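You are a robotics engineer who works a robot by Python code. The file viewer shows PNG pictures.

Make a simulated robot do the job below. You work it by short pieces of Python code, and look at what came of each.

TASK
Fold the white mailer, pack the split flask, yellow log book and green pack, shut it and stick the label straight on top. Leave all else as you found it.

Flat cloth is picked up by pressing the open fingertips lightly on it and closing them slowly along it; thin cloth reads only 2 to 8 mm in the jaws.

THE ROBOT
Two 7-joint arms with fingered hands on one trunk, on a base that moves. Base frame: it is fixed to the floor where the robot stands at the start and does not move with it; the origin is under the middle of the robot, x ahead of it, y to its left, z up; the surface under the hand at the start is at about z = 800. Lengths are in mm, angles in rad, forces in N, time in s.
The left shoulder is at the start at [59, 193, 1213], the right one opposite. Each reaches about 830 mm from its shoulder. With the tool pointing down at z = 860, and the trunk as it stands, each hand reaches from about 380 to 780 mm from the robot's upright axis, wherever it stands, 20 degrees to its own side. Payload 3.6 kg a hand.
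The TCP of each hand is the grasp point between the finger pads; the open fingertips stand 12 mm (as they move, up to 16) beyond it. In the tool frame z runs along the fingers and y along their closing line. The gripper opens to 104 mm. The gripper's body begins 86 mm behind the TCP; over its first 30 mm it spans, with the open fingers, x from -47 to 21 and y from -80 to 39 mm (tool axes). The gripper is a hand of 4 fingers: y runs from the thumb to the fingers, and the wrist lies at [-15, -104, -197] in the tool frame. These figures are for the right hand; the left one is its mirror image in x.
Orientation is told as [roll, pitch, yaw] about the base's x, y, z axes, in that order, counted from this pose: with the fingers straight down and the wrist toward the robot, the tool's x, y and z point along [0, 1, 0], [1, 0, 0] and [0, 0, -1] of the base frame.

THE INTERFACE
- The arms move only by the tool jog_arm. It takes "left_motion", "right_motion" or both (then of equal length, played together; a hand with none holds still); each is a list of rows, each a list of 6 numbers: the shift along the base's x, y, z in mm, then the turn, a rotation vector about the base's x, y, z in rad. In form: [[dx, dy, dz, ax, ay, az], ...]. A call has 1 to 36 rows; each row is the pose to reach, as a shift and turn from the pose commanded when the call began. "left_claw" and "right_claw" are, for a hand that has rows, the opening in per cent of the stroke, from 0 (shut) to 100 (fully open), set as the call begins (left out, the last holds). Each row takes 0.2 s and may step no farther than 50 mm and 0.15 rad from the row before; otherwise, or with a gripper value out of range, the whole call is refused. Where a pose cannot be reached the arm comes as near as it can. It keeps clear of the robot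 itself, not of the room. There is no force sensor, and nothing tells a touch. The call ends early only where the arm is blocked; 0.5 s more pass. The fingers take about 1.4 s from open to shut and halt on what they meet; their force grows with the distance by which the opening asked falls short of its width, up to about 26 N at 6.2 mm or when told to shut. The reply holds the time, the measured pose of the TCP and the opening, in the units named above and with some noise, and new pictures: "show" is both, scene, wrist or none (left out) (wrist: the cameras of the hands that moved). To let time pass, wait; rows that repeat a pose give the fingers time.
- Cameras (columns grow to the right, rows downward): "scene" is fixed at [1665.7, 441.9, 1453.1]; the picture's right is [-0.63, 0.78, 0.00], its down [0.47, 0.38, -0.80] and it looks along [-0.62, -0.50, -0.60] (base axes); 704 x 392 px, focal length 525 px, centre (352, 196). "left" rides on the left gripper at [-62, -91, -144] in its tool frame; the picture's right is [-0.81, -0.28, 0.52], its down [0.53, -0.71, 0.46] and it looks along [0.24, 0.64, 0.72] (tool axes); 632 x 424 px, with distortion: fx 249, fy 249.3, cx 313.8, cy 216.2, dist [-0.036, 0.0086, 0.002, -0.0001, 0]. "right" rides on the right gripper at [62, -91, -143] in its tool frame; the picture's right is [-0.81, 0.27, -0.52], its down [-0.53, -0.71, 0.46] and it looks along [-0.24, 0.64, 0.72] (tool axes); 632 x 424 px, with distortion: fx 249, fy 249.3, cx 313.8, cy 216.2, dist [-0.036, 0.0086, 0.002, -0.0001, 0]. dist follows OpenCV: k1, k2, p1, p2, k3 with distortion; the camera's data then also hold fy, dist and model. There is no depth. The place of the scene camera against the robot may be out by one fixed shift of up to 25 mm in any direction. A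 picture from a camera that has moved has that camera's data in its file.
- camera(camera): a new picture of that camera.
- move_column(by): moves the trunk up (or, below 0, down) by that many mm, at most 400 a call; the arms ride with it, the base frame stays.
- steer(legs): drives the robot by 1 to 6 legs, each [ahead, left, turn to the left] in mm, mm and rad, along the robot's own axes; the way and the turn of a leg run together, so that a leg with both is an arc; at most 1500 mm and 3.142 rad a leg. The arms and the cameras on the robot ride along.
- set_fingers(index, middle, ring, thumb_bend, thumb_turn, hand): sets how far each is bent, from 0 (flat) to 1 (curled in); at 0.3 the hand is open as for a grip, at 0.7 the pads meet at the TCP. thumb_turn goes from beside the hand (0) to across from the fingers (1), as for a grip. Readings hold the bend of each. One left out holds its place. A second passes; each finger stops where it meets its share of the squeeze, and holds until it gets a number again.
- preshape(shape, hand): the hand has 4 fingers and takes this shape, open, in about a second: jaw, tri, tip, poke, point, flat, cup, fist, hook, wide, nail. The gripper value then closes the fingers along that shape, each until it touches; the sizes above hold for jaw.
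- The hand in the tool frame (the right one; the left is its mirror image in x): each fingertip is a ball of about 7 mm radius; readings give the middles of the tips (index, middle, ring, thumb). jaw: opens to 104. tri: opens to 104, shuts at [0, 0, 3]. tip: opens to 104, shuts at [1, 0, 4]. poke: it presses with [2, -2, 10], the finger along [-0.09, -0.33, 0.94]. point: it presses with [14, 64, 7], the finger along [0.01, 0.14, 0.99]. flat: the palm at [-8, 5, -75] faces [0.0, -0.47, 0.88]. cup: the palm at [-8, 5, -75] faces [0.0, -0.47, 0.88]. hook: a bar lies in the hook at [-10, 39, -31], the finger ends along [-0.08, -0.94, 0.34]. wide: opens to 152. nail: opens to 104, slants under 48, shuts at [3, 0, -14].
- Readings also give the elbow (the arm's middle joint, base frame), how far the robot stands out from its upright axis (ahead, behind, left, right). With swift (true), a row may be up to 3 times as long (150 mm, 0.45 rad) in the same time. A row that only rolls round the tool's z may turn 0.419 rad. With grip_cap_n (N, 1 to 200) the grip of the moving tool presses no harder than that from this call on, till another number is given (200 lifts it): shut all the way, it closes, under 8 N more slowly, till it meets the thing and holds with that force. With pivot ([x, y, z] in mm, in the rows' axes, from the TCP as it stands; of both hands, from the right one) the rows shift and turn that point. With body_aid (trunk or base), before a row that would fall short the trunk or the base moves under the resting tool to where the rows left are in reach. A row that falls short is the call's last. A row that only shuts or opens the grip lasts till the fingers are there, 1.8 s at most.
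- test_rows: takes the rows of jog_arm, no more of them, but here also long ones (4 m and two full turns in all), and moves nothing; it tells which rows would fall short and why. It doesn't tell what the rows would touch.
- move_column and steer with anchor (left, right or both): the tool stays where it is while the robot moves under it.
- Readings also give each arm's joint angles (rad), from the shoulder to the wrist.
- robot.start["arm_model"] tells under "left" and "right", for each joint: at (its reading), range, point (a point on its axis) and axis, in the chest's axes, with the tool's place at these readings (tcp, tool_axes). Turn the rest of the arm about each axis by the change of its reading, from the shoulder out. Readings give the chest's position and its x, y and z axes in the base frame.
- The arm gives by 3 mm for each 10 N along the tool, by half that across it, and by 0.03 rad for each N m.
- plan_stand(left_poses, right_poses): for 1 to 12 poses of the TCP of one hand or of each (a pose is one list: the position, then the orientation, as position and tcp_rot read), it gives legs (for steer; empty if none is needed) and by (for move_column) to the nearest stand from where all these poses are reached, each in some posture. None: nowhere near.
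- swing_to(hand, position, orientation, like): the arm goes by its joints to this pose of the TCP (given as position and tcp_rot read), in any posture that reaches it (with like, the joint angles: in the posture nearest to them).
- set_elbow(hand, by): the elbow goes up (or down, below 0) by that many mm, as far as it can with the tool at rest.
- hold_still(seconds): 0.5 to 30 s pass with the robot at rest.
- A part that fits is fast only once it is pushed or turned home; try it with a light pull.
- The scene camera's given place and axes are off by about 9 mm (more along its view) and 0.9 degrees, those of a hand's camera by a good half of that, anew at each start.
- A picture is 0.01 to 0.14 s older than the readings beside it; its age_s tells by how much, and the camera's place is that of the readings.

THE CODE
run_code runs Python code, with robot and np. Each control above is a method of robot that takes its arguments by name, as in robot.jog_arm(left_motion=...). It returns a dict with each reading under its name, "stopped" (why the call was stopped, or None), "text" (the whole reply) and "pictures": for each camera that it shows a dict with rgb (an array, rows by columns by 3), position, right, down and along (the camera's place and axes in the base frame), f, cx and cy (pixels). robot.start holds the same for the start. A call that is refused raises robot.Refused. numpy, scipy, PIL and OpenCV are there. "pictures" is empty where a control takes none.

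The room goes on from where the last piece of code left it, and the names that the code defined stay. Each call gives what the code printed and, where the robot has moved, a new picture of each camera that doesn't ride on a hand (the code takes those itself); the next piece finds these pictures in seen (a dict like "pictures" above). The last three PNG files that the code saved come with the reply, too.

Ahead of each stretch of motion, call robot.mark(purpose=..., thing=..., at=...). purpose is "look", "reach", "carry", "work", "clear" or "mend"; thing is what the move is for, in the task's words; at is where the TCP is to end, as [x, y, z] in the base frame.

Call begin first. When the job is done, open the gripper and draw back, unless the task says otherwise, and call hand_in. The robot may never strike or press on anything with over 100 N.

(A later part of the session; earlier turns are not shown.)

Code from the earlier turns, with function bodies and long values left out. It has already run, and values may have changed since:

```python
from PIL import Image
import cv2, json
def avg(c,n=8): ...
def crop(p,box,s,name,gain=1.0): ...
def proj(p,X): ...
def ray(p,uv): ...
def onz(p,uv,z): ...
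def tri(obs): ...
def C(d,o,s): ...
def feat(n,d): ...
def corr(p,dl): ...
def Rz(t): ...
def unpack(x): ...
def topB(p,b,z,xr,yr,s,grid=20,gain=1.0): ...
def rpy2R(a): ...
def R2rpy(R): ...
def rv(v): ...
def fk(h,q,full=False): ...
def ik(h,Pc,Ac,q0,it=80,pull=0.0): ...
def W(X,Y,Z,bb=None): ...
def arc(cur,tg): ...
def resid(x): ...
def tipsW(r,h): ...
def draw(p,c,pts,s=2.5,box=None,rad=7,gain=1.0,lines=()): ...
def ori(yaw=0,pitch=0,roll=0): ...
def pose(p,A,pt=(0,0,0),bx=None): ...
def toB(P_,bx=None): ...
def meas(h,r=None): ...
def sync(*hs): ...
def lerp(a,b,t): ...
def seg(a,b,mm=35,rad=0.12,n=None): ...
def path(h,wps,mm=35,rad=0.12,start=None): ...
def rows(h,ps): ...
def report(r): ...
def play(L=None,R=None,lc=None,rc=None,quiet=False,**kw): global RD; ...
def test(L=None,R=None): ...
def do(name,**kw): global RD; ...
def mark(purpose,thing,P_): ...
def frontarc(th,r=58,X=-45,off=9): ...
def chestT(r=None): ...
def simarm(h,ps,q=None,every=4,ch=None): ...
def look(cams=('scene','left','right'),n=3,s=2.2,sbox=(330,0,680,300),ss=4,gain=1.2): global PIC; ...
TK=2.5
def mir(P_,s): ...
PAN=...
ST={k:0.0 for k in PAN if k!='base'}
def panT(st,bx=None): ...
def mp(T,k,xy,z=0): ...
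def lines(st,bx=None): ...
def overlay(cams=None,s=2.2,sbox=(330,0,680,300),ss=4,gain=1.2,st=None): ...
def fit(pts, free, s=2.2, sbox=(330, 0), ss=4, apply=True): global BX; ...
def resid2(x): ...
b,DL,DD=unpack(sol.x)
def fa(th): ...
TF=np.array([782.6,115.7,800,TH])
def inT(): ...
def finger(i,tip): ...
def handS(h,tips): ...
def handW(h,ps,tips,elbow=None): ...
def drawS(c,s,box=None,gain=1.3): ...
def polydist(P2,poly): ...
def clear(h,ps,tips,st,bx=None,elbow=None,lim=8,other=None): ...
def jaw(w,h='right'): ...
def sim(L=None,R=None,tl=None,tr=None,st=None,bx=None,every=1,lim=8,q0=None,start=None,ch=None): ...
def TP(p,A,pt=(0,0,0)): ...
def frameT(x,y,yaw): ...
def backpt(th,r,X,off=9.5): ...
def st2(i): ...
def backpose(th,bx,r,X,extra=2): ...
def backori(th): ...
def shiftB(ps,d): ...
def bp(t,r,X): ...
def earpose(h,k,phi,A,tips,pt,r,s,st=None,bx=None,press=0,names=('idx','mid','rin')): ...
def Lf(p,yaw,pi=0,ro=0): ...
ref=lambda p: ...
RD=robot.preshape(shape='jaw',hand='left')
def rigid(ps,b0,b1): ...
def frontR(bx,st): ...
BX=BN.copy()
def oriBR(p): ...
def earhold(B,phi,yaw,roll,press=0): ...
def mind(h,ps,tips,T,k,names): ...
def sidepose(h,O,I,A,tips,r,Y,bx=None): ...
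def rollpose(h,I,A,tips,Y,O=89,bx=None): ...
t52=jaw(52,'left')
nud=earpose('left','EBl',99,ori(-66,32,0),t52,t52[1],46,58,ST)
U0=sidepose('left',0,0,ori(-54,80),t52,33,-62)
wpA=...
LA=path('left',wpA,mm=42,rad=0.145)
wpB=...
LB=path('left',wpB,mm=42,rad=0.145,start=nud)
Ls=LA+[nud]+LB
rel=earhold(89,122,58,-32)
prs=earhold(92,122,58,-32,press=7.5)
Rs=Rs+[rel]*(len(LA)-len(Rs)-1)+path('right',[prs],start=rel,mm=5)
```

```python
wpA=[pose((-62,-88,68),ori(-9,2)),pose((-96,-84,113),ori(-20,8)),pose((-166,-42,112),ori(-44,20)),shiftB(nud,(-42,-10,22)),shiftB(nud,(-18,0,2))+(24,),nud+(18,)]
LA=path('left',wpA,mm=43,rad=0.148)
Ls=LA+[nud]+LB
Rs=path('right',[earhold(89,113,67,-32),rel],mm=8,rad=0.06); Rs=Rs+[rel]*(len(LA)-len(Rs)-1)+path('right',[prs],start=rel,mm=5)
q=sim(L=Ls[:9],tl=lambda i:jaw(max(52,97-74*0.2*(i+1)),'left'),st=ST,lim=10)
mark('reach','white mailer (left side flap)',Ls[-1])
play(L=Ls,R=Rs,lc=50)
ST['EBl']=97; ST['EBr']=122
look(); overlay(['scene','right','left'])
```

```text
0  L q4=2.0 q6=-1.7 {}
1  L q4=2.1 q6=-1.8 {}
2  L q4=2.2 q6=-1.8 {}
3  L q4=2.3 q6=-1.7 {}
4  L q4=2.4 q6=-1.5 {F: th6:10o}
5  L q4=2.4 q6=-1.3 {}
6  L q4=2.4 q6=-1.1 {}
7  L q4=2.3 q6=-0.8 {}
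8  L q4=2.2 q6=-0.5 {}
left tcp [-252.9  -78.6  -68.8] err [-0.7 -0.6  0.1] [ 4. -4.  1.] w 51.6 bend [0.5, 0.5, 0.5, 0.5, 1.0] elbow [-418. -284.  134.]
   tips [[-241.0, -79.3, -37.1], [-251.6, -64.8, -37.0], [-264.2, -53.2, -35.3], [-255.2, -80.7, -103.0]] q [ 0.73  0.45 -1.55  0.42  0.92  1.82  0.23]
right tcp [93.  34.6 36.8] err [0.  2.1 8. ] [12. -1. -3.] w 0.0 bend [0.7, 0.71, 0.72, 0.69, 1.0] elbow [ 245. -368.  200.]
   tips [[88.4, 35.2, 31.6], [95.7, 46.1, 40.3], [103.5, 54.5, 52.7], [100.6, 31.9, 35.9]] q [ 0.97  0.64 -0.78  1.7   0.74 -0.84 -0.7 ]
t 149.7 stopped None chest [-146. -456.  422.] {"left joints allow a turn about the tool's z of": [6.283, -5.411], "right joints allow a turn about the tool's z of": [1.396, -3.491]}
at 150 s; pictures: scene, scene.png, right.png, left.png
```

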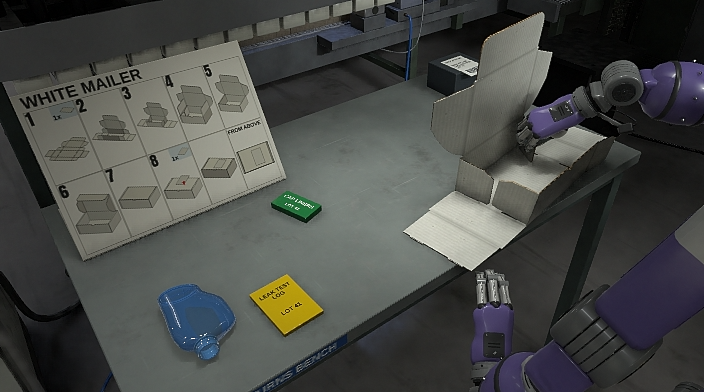

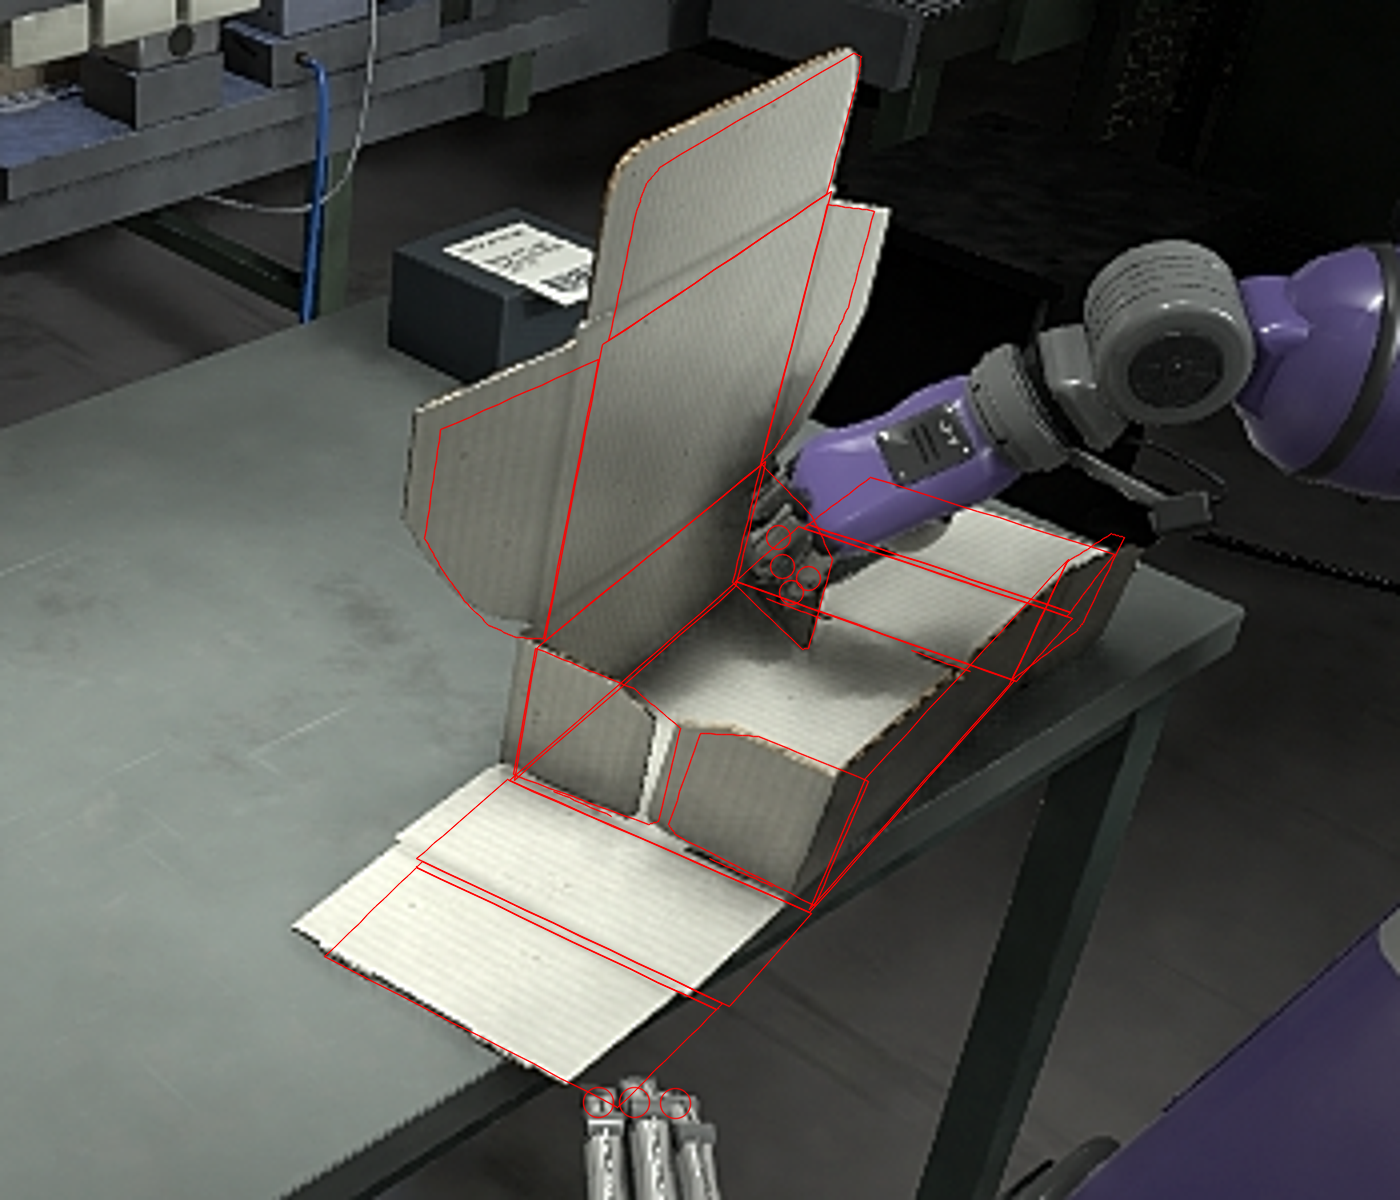

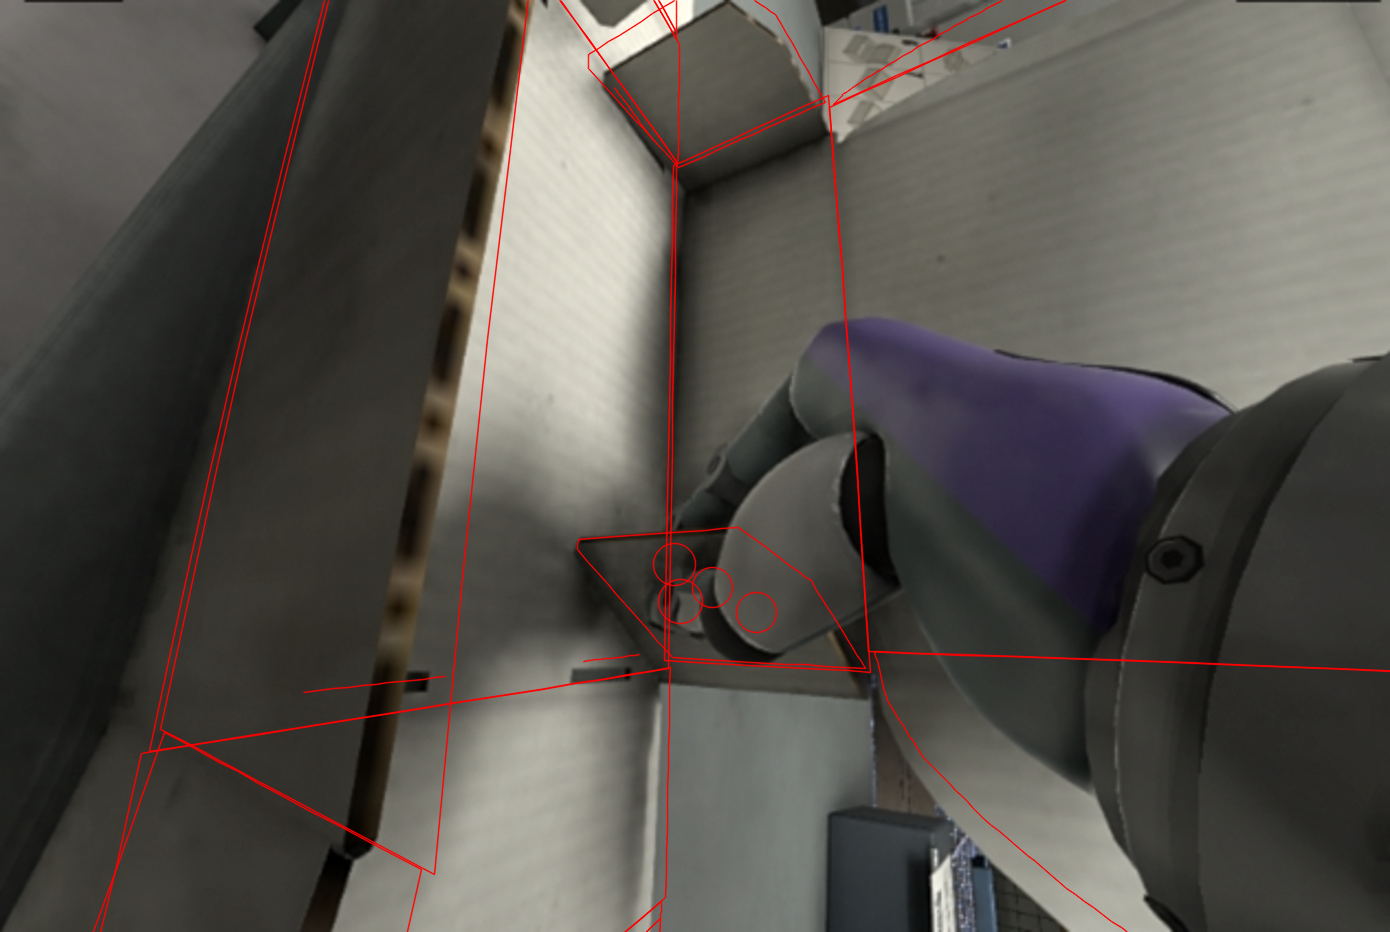

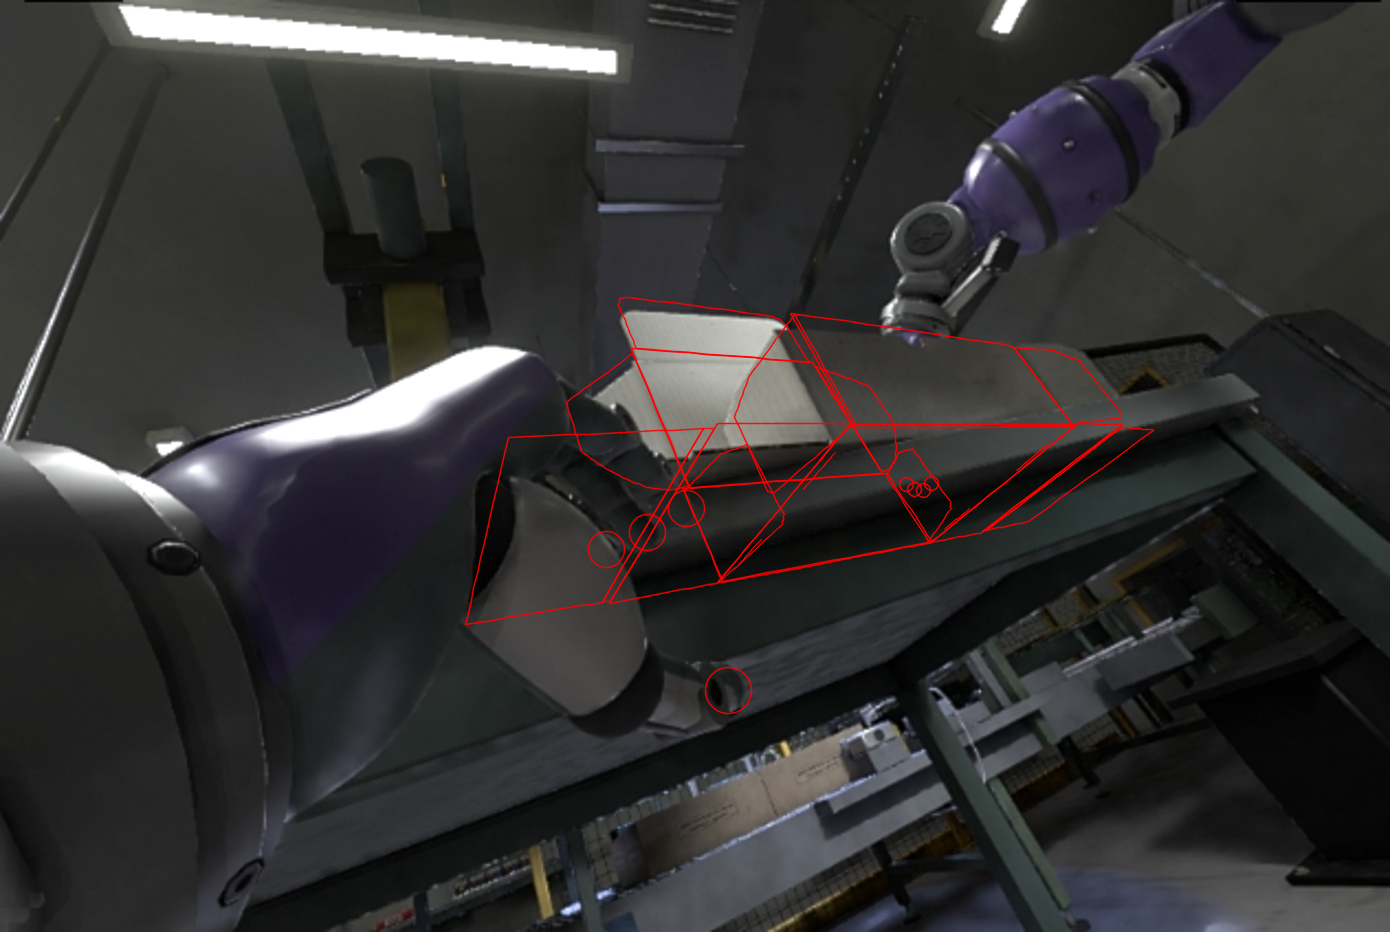

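```python
fit([('scene','Il',(-297.5,75.8),(292,928)),('scene','Il',(-297.5,-75.8),(569,1081)),('scene','Ol',(-210,83),(394,836)),('scene','Ol',(-210,-83),(692,993)),('scene','base',(-126.3,82),(499,765)),
     ('scene','Wl',(-189.1,291.9),(413,411)),('scene','Wr',(189.1,291.9),(891,209)),('scene','B',(-123.2,165),(521,633)),('scene','EBl',(-200.8,146.8),(656,716)),
     ('scene','EFl',(-200.8,-146.8),(678,725)),('scene','F',(-123.2,-164.8),(835,775)),('scene','Ir',(297.5,-75.8),(1112,548)),('right','B',(-123.2,165),(836,135)),('right','base',(-126.3,82),(686,189)),('right','EBl',(-200.8,146.8),(730,2)),('right','EBl',(-200.8,89),(604,73)),('right','F',(123.2,-164.8),(358,855)),('right','B',(123.2,165),(868,697)),('right','base',(126.3,82),(660,684)),('left','Il',(-297.5,-75.8),(672,461))],['x','y','yaw','B','L','EBl','F','EFl'])
inT(); report(RD); overlay(['scene','left'])
print('flap corner in table frame',toB(mp(panT(ST),'Il',(-297.5,-75.8)),TF).round(1),toB(mp(panT(ST),'Il',(-215.8,-79.5)),TF).round(1), 'tips',toB(tipsW(RD,'left'),TF).round(0))
```

```text
{'x': 2.8, 'y': 4.1, 'yaw': -3.6, 'B': 91.3, 'L': 0.2, 'EBl': 93.6, 'F': 81.3, 'EFl': 82.5} res [ 1.   1.   0.9  0.2  0.3  1.1  1.1  0.7  0.9  0.3  2.1  7.4  2.3  0.7  0.5  1.1  0.1  1.   2.8 80.6]
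box in table frame [ 36.1 -16.    0. ] 8.9
left tcp [-250.   -98.4  -68.8] err [-0.7 -0.6  0.1] [ 5. -4.  1.] w 51.6 bend [0.5, 0.5, 0.5, 0.5, 1.0] elbow [-402. -314.  134.]
   tips [[-238.1, -98.3, -37.1], [-249.6, -84.5, -37.0], [-262.9, -73.7, -35.3], [-252.2, -100.7, -103.0]] q [ 0.73  0.45 -1.55  0.42  0.92  1.82  0.23]
right tcp [88.2 36.1 36.8] err [-0.1  2.1  8. ] [12. -1. -3.] w 0.0 bend [0.7, 0.71, 0.72, 0.69, 1.0] elbow [ 265. -356.  200.]
   tips [[83.6, 36.4, 31.6], [90.1, 47.7, 40.3], [97.4, 56.6, 52.7], [95.9, 33.9, 35.9]] q [ 0.97  0.64 -0.78  1.7   0.74 -0.84 -0.7 ]
t 149.7 stopped None chest [-120. -468.  422.] {"left joints allow a turn about the tool's z of": [6.283, -5.411], "right joints allow a turn about the tool's z of": [1.396, -3.491]}
flap corner in table frame [-246.  -137.1    2.5] [-164.7 -128.1    2.5] tips [[-184. -150.  -37.]
 [-197. -138.  -37.]
 [-212. -130.  -35.]
 [-197. -155. -103.]]
at 150 s; pictures: scene.png, left.png
```

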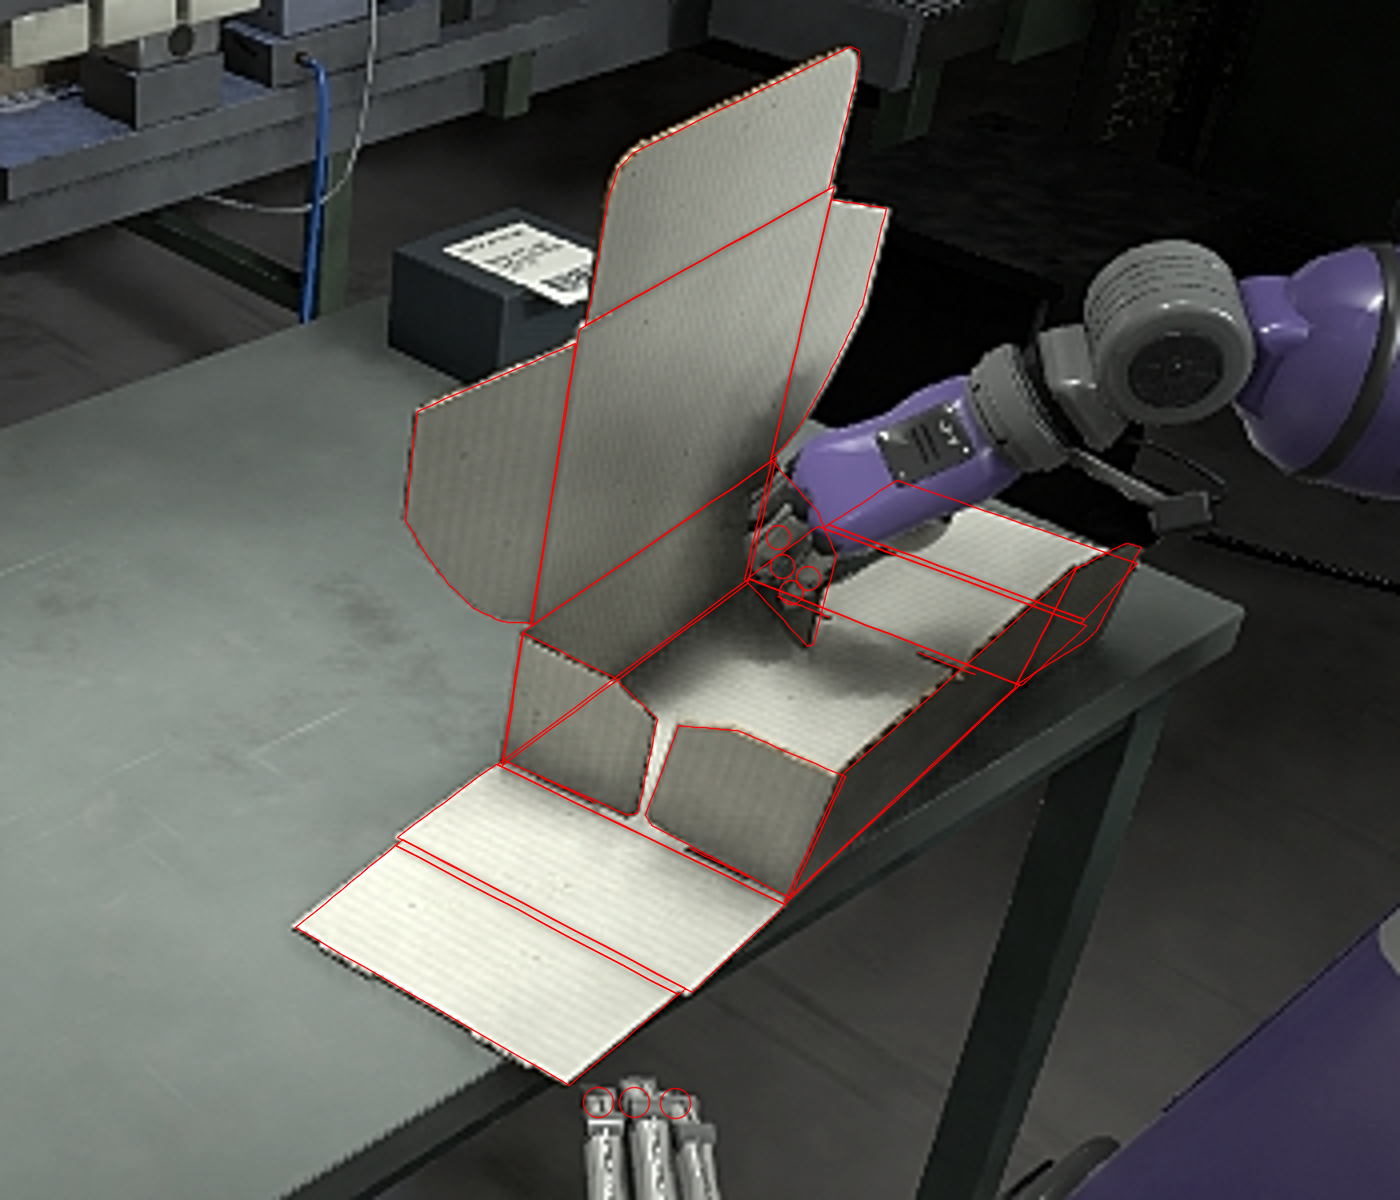

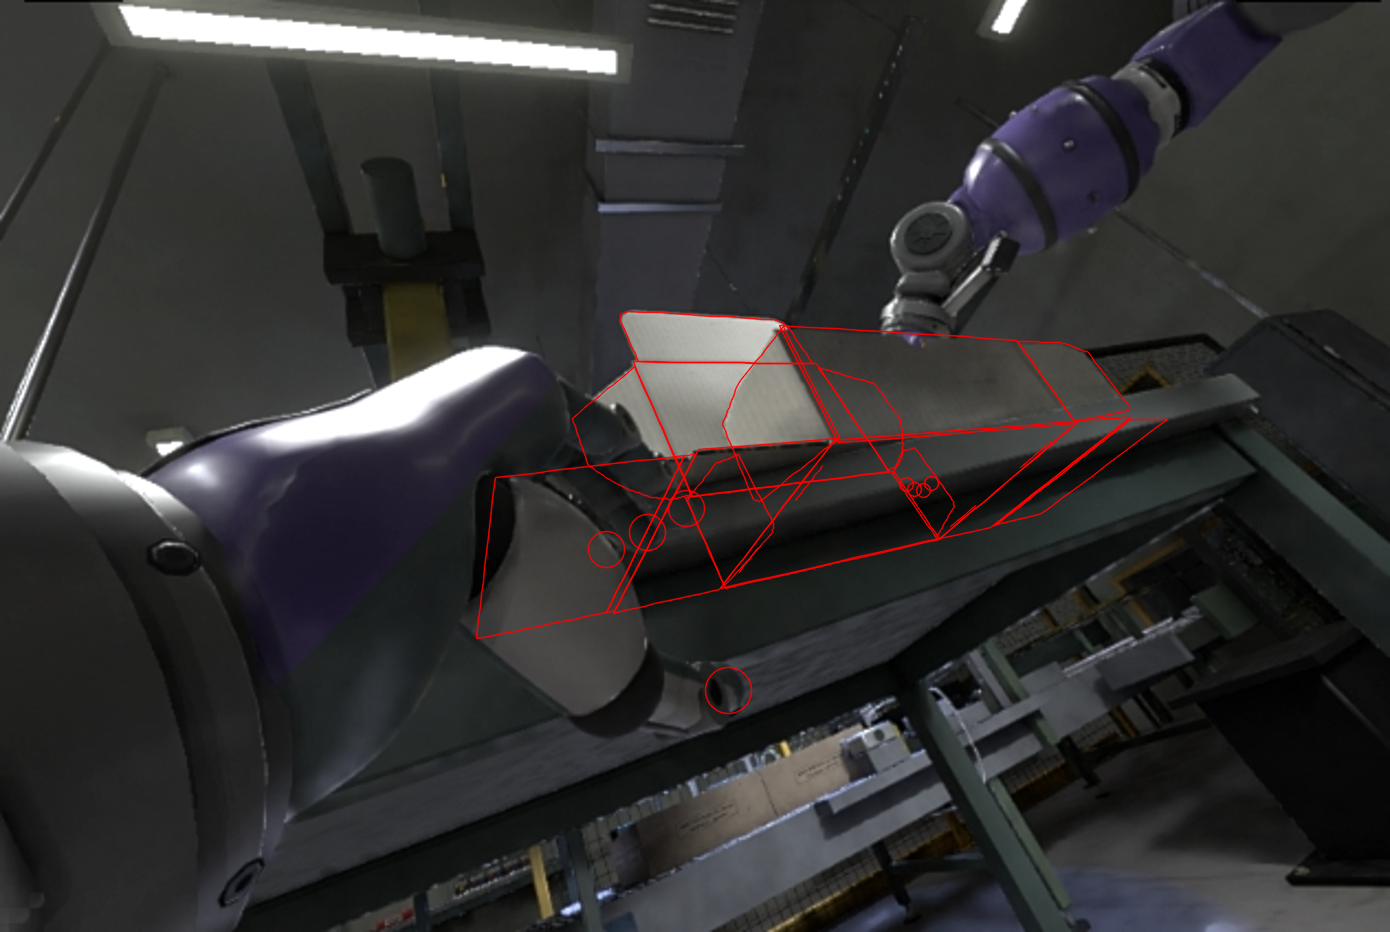

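```python
def drawpts(cam,Ps,fn,s=2.2,box=None,gain=1.6,col=(255,255,0)):
    p=corr(PIC[cam],DL[cam]); box=box or (0,0,p['rgb'].shape[1],p['rgb'].shape[0])
    im=cv2.resize(PIC[cam]['rgb'][box[1]:box[3],box[0]:box[2]].astype(np.float32),None,fx=s,fy=s,interpolation=cv2.INTER_CUBIC); im=(im*gain).clip(0,255).astype(np.uint8).copy()
    for P_ in Ps:
        uv=(proj(p,P_)-box[:2])*s
        for u in np.atleast_2d(uv):
            if np.all(np.abs(u)<1e4): cv2.circle(im,(int(u[0]),int(u[1])),2,col,-1)
    Image.fromarray(im).save(fn)
def TW(P_): return np.asarray(P_,float)@Rz(TF[3]).T+TF[:3]
xs=np.arange(-300,360,10)
drawpts('left',[TW(np.c_[xs,np.full(len(xs),-108.7),np.full(len(xs),z)]) for z in (0,-30)],'left.png',4,(250,140,632,340),2.2)
A0=ori(-28,82)
def underT(yt,xb,z,A):
    ps=pose((xb,-70,z),A,t52[1]); Pw,R_,N=handW('left',ps,t52); l=toB(Pw,TF); sel=[i for i in range(len(N)) if l[i,2]>-60]
    d=yt-max(l[i,1]+R_[i] for i in sel); return (ps[0]+Rz(TF[3])@np.array([0,d,0]),ps[1])
u0=underT(-113,-266,-24,A0); u1=underT(-113,-265,-8,A0); u2=underT(-113,-264,8,A0); u3=underT(-108,-262,20,A0)
for u in (u0,u1,u2,u3): print(toB(t52@u[1].T+u[0]).round(0).tolist(),clear('left',u,t52,ST,lim=12))
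KS=[(18,6,-36,80,46,-52),(30,11,-48,77,46,-40),(43,17,-60,73,46,-28),(56,22,-71,69,46,-17),(69,27,-81,65,45,-8),(81,33,-88,61,44,-1)]
LS=[sidepose('left',O,I,ori(y,p_),t52,r,Y) for O,I,y,p_,r,Y in KS]
KR=[(45,58),(60,50),(75,40),(90,28),(105,16),(120,4),(131,-5)]
LR=[rollpose('left',I,ori(-90,p_),t52,-10)[0] for I,p_ in KR]
for ps in LS+LR: print(toB(t52@ps[1].T+ps[0]).round(0)[[1,3]].tolist())
OI=[(k[0],k[1]) for k in KS]+[(89,k[0]) for k in KR]
q=sim(L=LS+LR,tl=t52,st=lambda i:{**ST,'Ol':OI[i][0],'Il':OI[i][1]},lim=12)
Ls=path('left',[u0+(18,),u1,u2,u3]+LS+LR,mm=36,rad=0.14); print(len(Ls)); test(L=Ls)
```

```text
[[-250.0, -74.0, -24.0], [-265.0, -66.0, -24.0], [-281.0, -62.0, -22.0], [-260.0, -80.0, -90.0]] {'Il': 'ring3:0o', 'table': 'ring6:4'}
[[-249.0, -74.0, -8.0], [-264.0, -66.0, -8.0], [-280.0, -62.0, -6.0], [-259.0, -80.0, -74.0]] {'Il': 'ring5:-7o', 'table': 'ring6:4'}
[[-248.0, -74.0, 8.0], [-263.0, -66.0, 8.0], [-279.0, -62.0, 10.0], [-258.0, -80.0, -58.0]] {'Il': 'idx6:-2i', 'table': 'ring6:8'}
[[-246.0, -69.0, 20.0], [-261.0, -61.0, 20.0], [-277.0, -57.0, 22.0], [-256.0, -76.0, -46.0]] {'Il': 'idx6:10i', 'table': 'th6:11'}
[[-263.0, -52.0, 25.0], [-262.0, -69.0, -41.0]]
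[[-251.0, -40.0, 62.0], [-255.0, -59.0, -3.0]]
[[-228.0, -28.0, 95.0], [-240.0, -48.0, 31.0]]
[[-198.0, -17.0, 118.0], [-218.0, -36.0, 56.0]]
[[-164.0, -8.0, 131.0], [-191.0, -23.0, 71.0]]
[[-129.0, -1.0, 133.0], [-162.0, -13.0, 75.0]]
[[-102.0, 1.0, 127.0], [-139.0, -10.0, 70.0]]
[[-95.0, 1.0, 118.0], [-138.0, -10.0, 67.0]]
[[-86.0, 1.0, 109.0], [-138.0, -10.0, 67.0]]
[[-78.0, 1.0, 98.0], [-137.0, -10.0, 68.0]]
[[-72.0, 1.0, 84.0], [-137.0, -10.0, 67.0]]
[[-70.0, 1.0, 68.0], [-137.0, -10.0, 65.0]]
[[-70.0, 1.0, 55.0], [-137.0, -10.0, 61.0]]
0  L q4=1.2 q6=1.5 {Il: mid2:-0o, table: th6:5}
1  L q4=1.3 q6=1.4 {Il: idx4:0o, table: th6:-5}
2  L q4=1.4 q6=1.3 {Il: idx6:0o}
3  L q4=1.4 q6=1.2 {Il: idx6:0o}
4  L q4=1.4 q6=1.1 {Il: idx6:0o}
5  L q4=1.3 q6=1.1 {Il: idx6:-0o}
6  L q4=1.3 q6=1.1 {EFl: th6:-3o, Ol: th6:1o, Il: idx6:0o}
7  L q4=1.4 q6=0.9 {EFl: th6:-3o, Ol: th6:1o, Il: idx6:0o}
8  L q4=1.5 q6=0.7 {EFl: th6:-3o, Ol: th6:1o, Il: idx6:0o}
9  L q4=1.6 q6=0.6 {EFl: th6:-3o, Ol: th6:1o, Il: idx6:0o}
10  L q4=1.6 q6=0.4 {EFl: th5:-3o, Ol: th5:1o, Il: mid6:0o}
11  L q4=1.6 q6=0.4 {EFl: th5:-4o, Ol: th5:1o, Il: mid6:0o}
12  L q4=1.6 q6=0.4 {EFl: th5:-4o, Ol: th5:1o, Il: mid6:0o}
30
test: every row is in reach
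left fingertips at the last pose, as now bent (base frame): [[823.0, 151.0, 857.0], [821.0, 134.0, 857.0], [818.0, 118.0, 861.0], [889.0, 139.0, 864.0]]
at 150 s; pictures: scene, left.png
```

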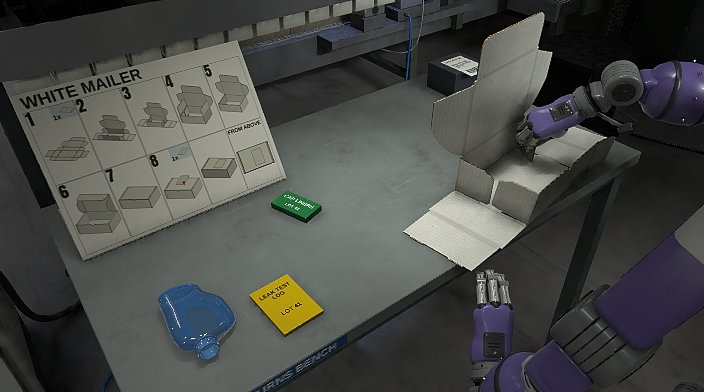

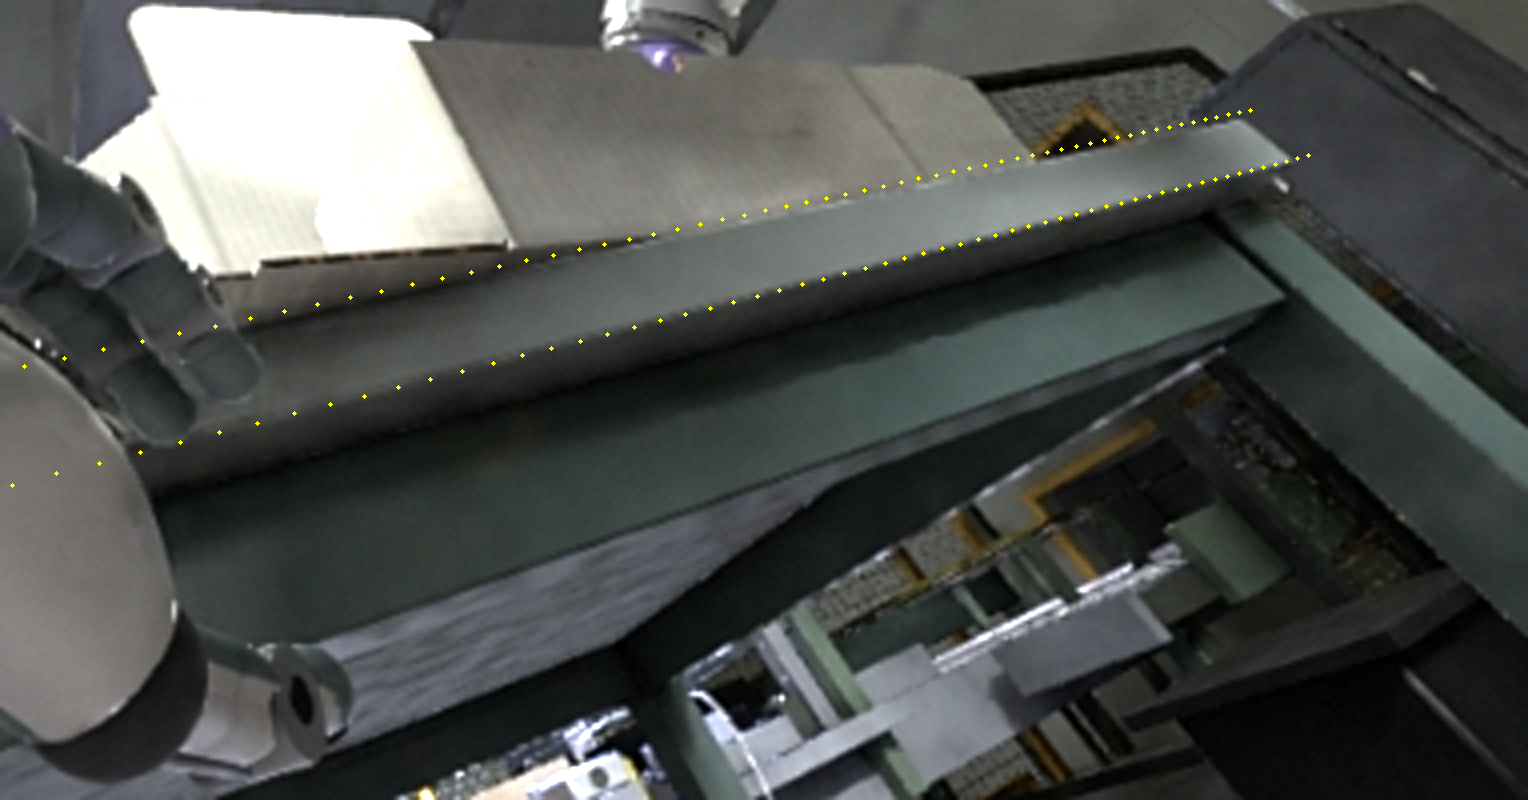

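```python
KS=[(18,6,-34,81,46,-56),(29,10,-43,78,46,-54),(39,15,-53,75,46,-49),(50,19,-65,71,46,-33),(61,24,-76,67,45,-18),(72,29,-84,64,45,-7),(82,34,-89,61,44,-1)]
LS=[sidepose('left',O,I,ori(y,p_),t52,r,Y) for O,I,y,p_,r,Y in KS]
q=sim(L=LS,tl=t52,st=lambda i:{**ST,'Ol':KS[i][0],'Il':KS[i][1]},lim=12)
Ls=path('left',[u0+(18,),u1,u2,u3]+LS[:6],mm=40,rad=0.148); print(len(Ls))
mark('work','white mailer (left side wall)',Ls[-1])
play(L=Ls)
ST['Ol']=72; ST['Il']=29
look(); overlay(['scene','right','left'])
```

```text
0  L q4=1.2 q6=1.5 {Il: mid3:-0o, table: th6:8}
1  L q4=1.4 q6=1.4 {Il: idx4:0o, table: th6:8}
2  L q4=1.5 q6=1.3 {Il: idx6:0o}
3  L q4=1.5 q6=1.2 {Il: idx6:0o}
4  L q4=1.4 q6=1.1 {Il: idx6:-0o}
5  L q4=1.3 q6=1.1 {Il: idx6:0o}
6  L q4=1.3 q6=1.1 {Ol: th6:11o, Il: idx6:0o}
17
left tcp [-173.3  -20.7  106.6] err [-0.3 -0.6  0.6] [-0. -0.  1.] w 51.8 bend [0.49, 0.5, 0.5, 0.5, 1.0] elbow [-507. -216.  290.]
   tips [[-154.3, -25.2, 135.7], [-156.8, -8.4, 134.5], [-161.3, 8.1, 137.1], [-185.8, -22.4, 74.7]] q [ 1.38  0.93 -1.72  1.32  0.45  1.16  0.64]
right tcp [89.1 35.7 37.3] err [0.8 1.8 8.5] [13.  1. -3.] w 0.0 bend [0.7, 0.71, 0.72, 0.69, 1.0] elbow [ 265. -356.  200.]
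   tips [[84.6, 35.0, 30.8], [91.8, 46.4, 40.3], [98.6, 56.6, 52.4], [96.7, 33.8, 35.0]] q [ 0.97  0.64 -0.78  1.7   0.74 -0.84 -0.7 ]
t 153.4 stopped None chest [-119. -468.  421.] {"left joints allow a turn about the tool's z of": [4.189, -1.222]}
at 153 s; pictures: scene, scene.png, right.png, left.png
```

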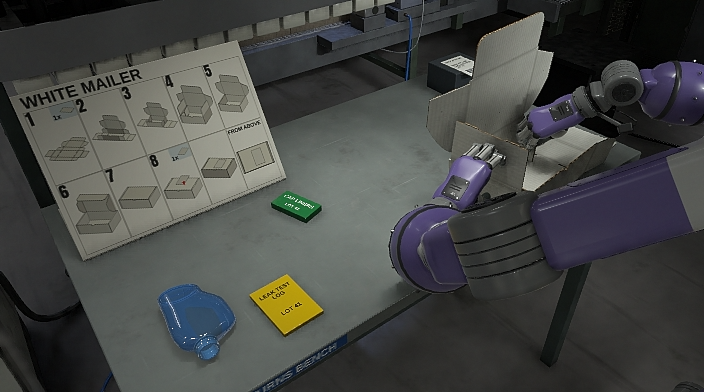

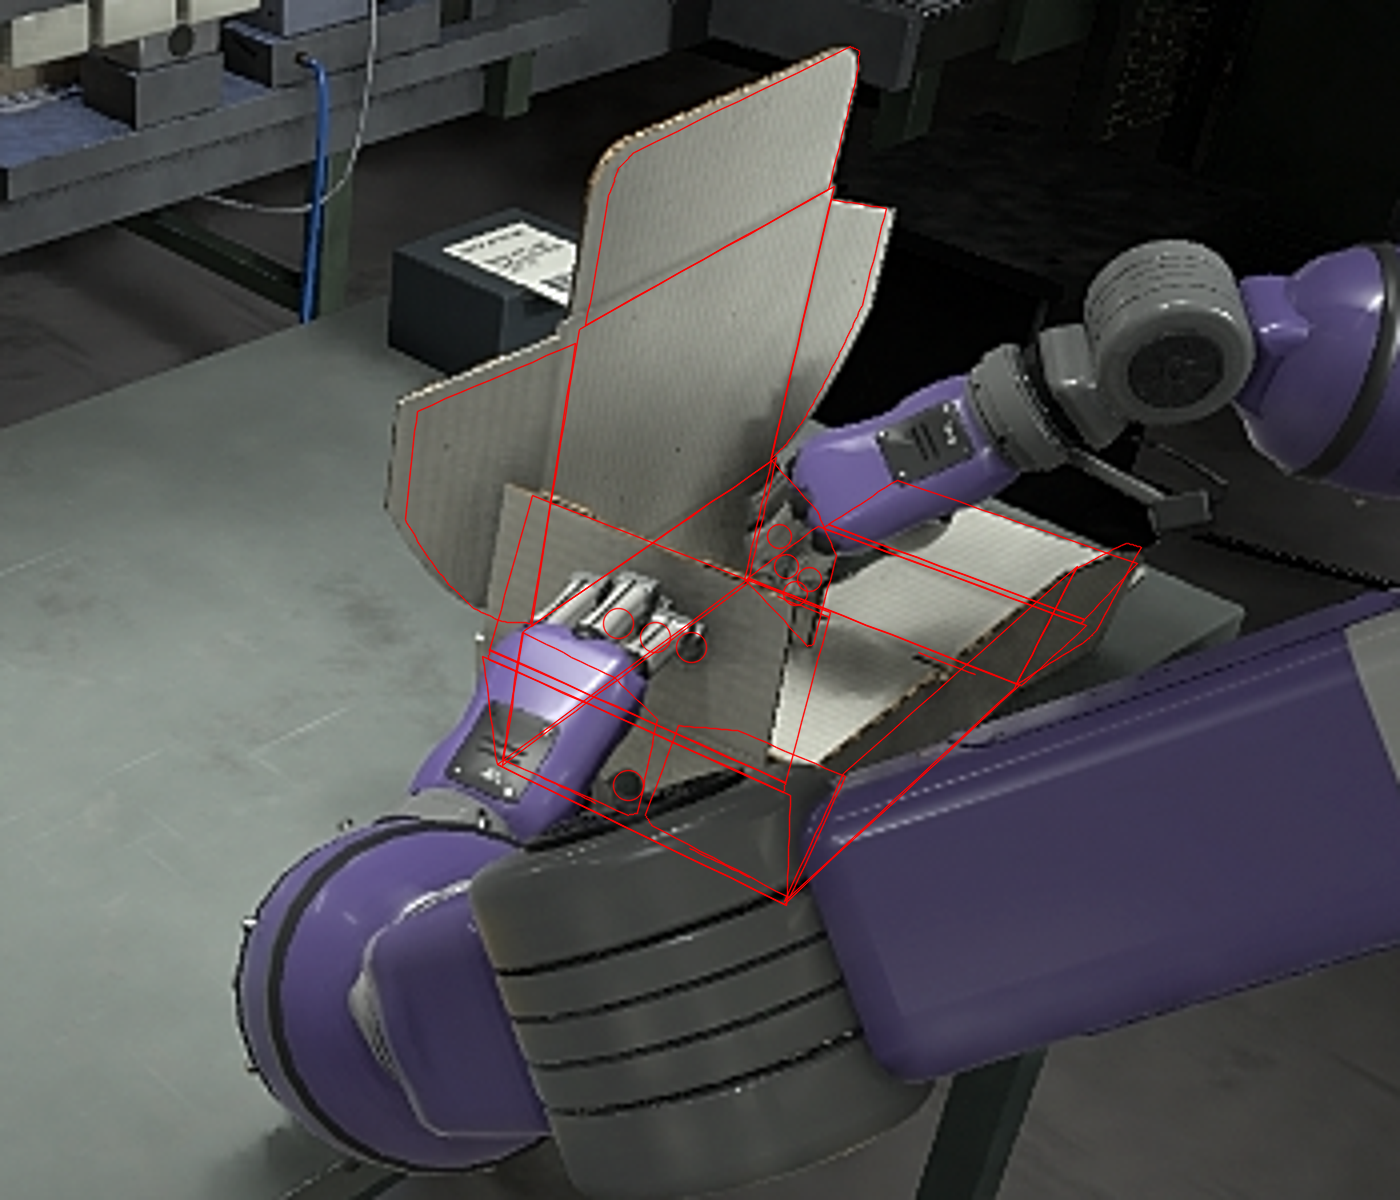

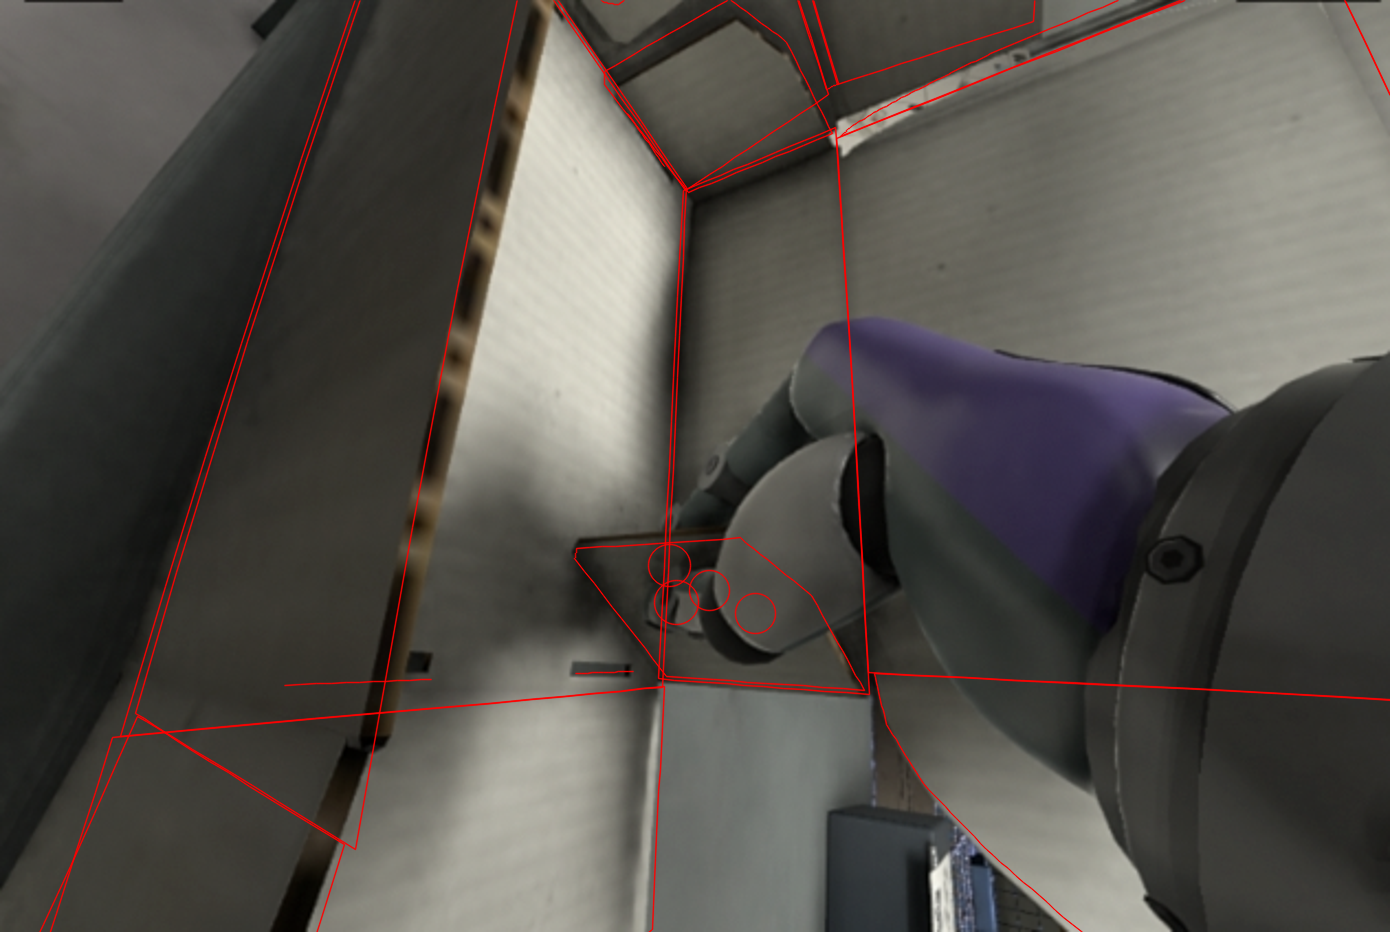

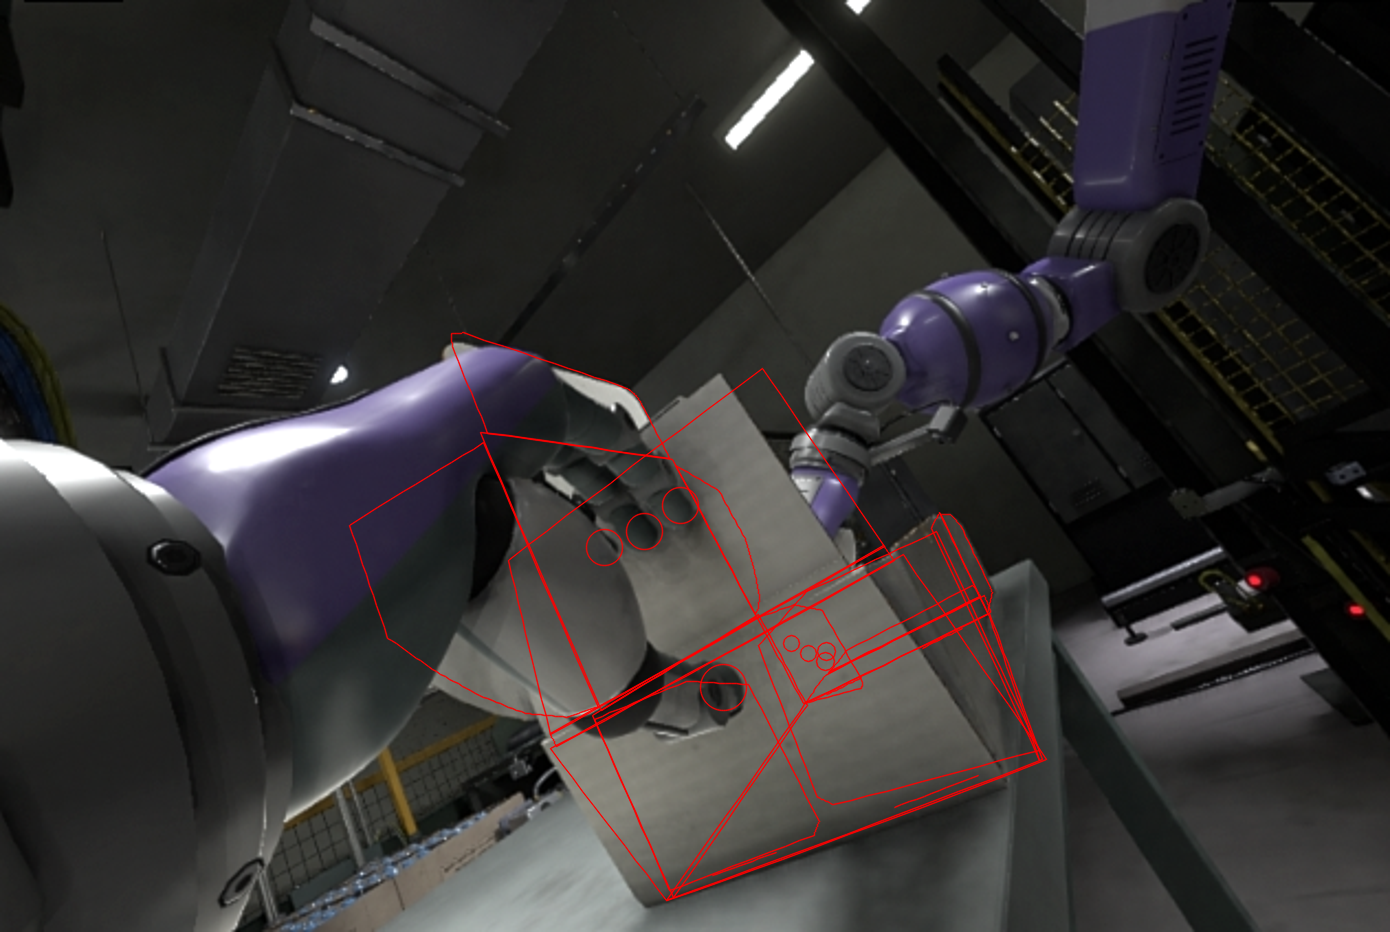

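```python
fit([('scene','Il',(-297.5,75.8),(505,485)),('scene','Il',(-297.5,-75.8),(793,593)),('scene','Ol',(-210,83),(477,637)),
     ('scene','Wl',(-189.1,291.9),(396,402)),('scene','Wr',(189.1,291.9),(896,209)),('right','B',(-123.2,165),(843,153)),('right','base',(-126.3,82),(695,201)),('right','EBl',(-200.8,146.8),(738,20)),('right','EBl',(-200.8,89),(617,85)),('right','F',(123.2,-164.8),(376,742)),('right','B',(123.2,165),(868,695)),('right','base',(126.3,82),(660,682)),
     ('left','Il',(-297.5,-75.8),(721,374)),('left','Ol',(-210,-83),(862,566)),('left','Ol',(-126.3,-83),(1004,788)),('left','Ol',(-126.3,83),(650,907)),('left','Ol',(-210,83),(541,742))],['x','y','yaw','B','L','EBl','F','Ol','Il'])
inT(); report(RD); overlay(['scene','left'])
```

```text
{'x': -2.6, 'y': 7.4, 'yaw': -2.4, 'B': 92.3, 'L': -0.3, 'EBl': 90.9, 'F': 79.9, 'Ol': 79.3, 'Il': 11.6} res [1.1 2.2 1.2 0.8 1.  2.7 1.9 0.8 1.8 0.3 0.8 3.9 0.5 1.2 4.4 1.5 2.1]
box in table frame [32.4 -9.1  0. ] 6.5
left tcp [-169.4  -35.2  106.6] err [-0.3 -0.6  0.6] [-0. -0.  1.] w 51.8 bend [0.49, 0.5, 0.5, 0.5, 1.0] elbow [-494. -244.  290.]
   tips [[-150.2, -39.0, 135.7], [-153.4, -22.2, 134.5], [-158.6, -6.0, 137.1], [-181.8, -37.5, 74.7]] q [ 1.38  0.93 -1.72  1.32  0.45  1.16  0.64]
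right tcp [90.4 32.2 37.3] err [0.8 1.8 8.5] [13.  2. -3.] w 0.0 bend [0.7, 0.71, 0.72, 0.69, 1.0] elbow [ 282. -352.  200.]
   tips [[86.0, 31.2, 30.8], [92.7, 42.9, 40.3], [99.0, 53.5, 52.4], [98.1, 30.5, 35.0]] q [ 0.97  0.64 -0.78  1.7   0.74 -0.84 -0.7 ]
t 153.4 stopped None chest [ -96. -480.  421.] {"left joints allow a turn about the tool's z of": [4.189, -1.222]}
at 153 s; pictures: scene.png, left.png
```

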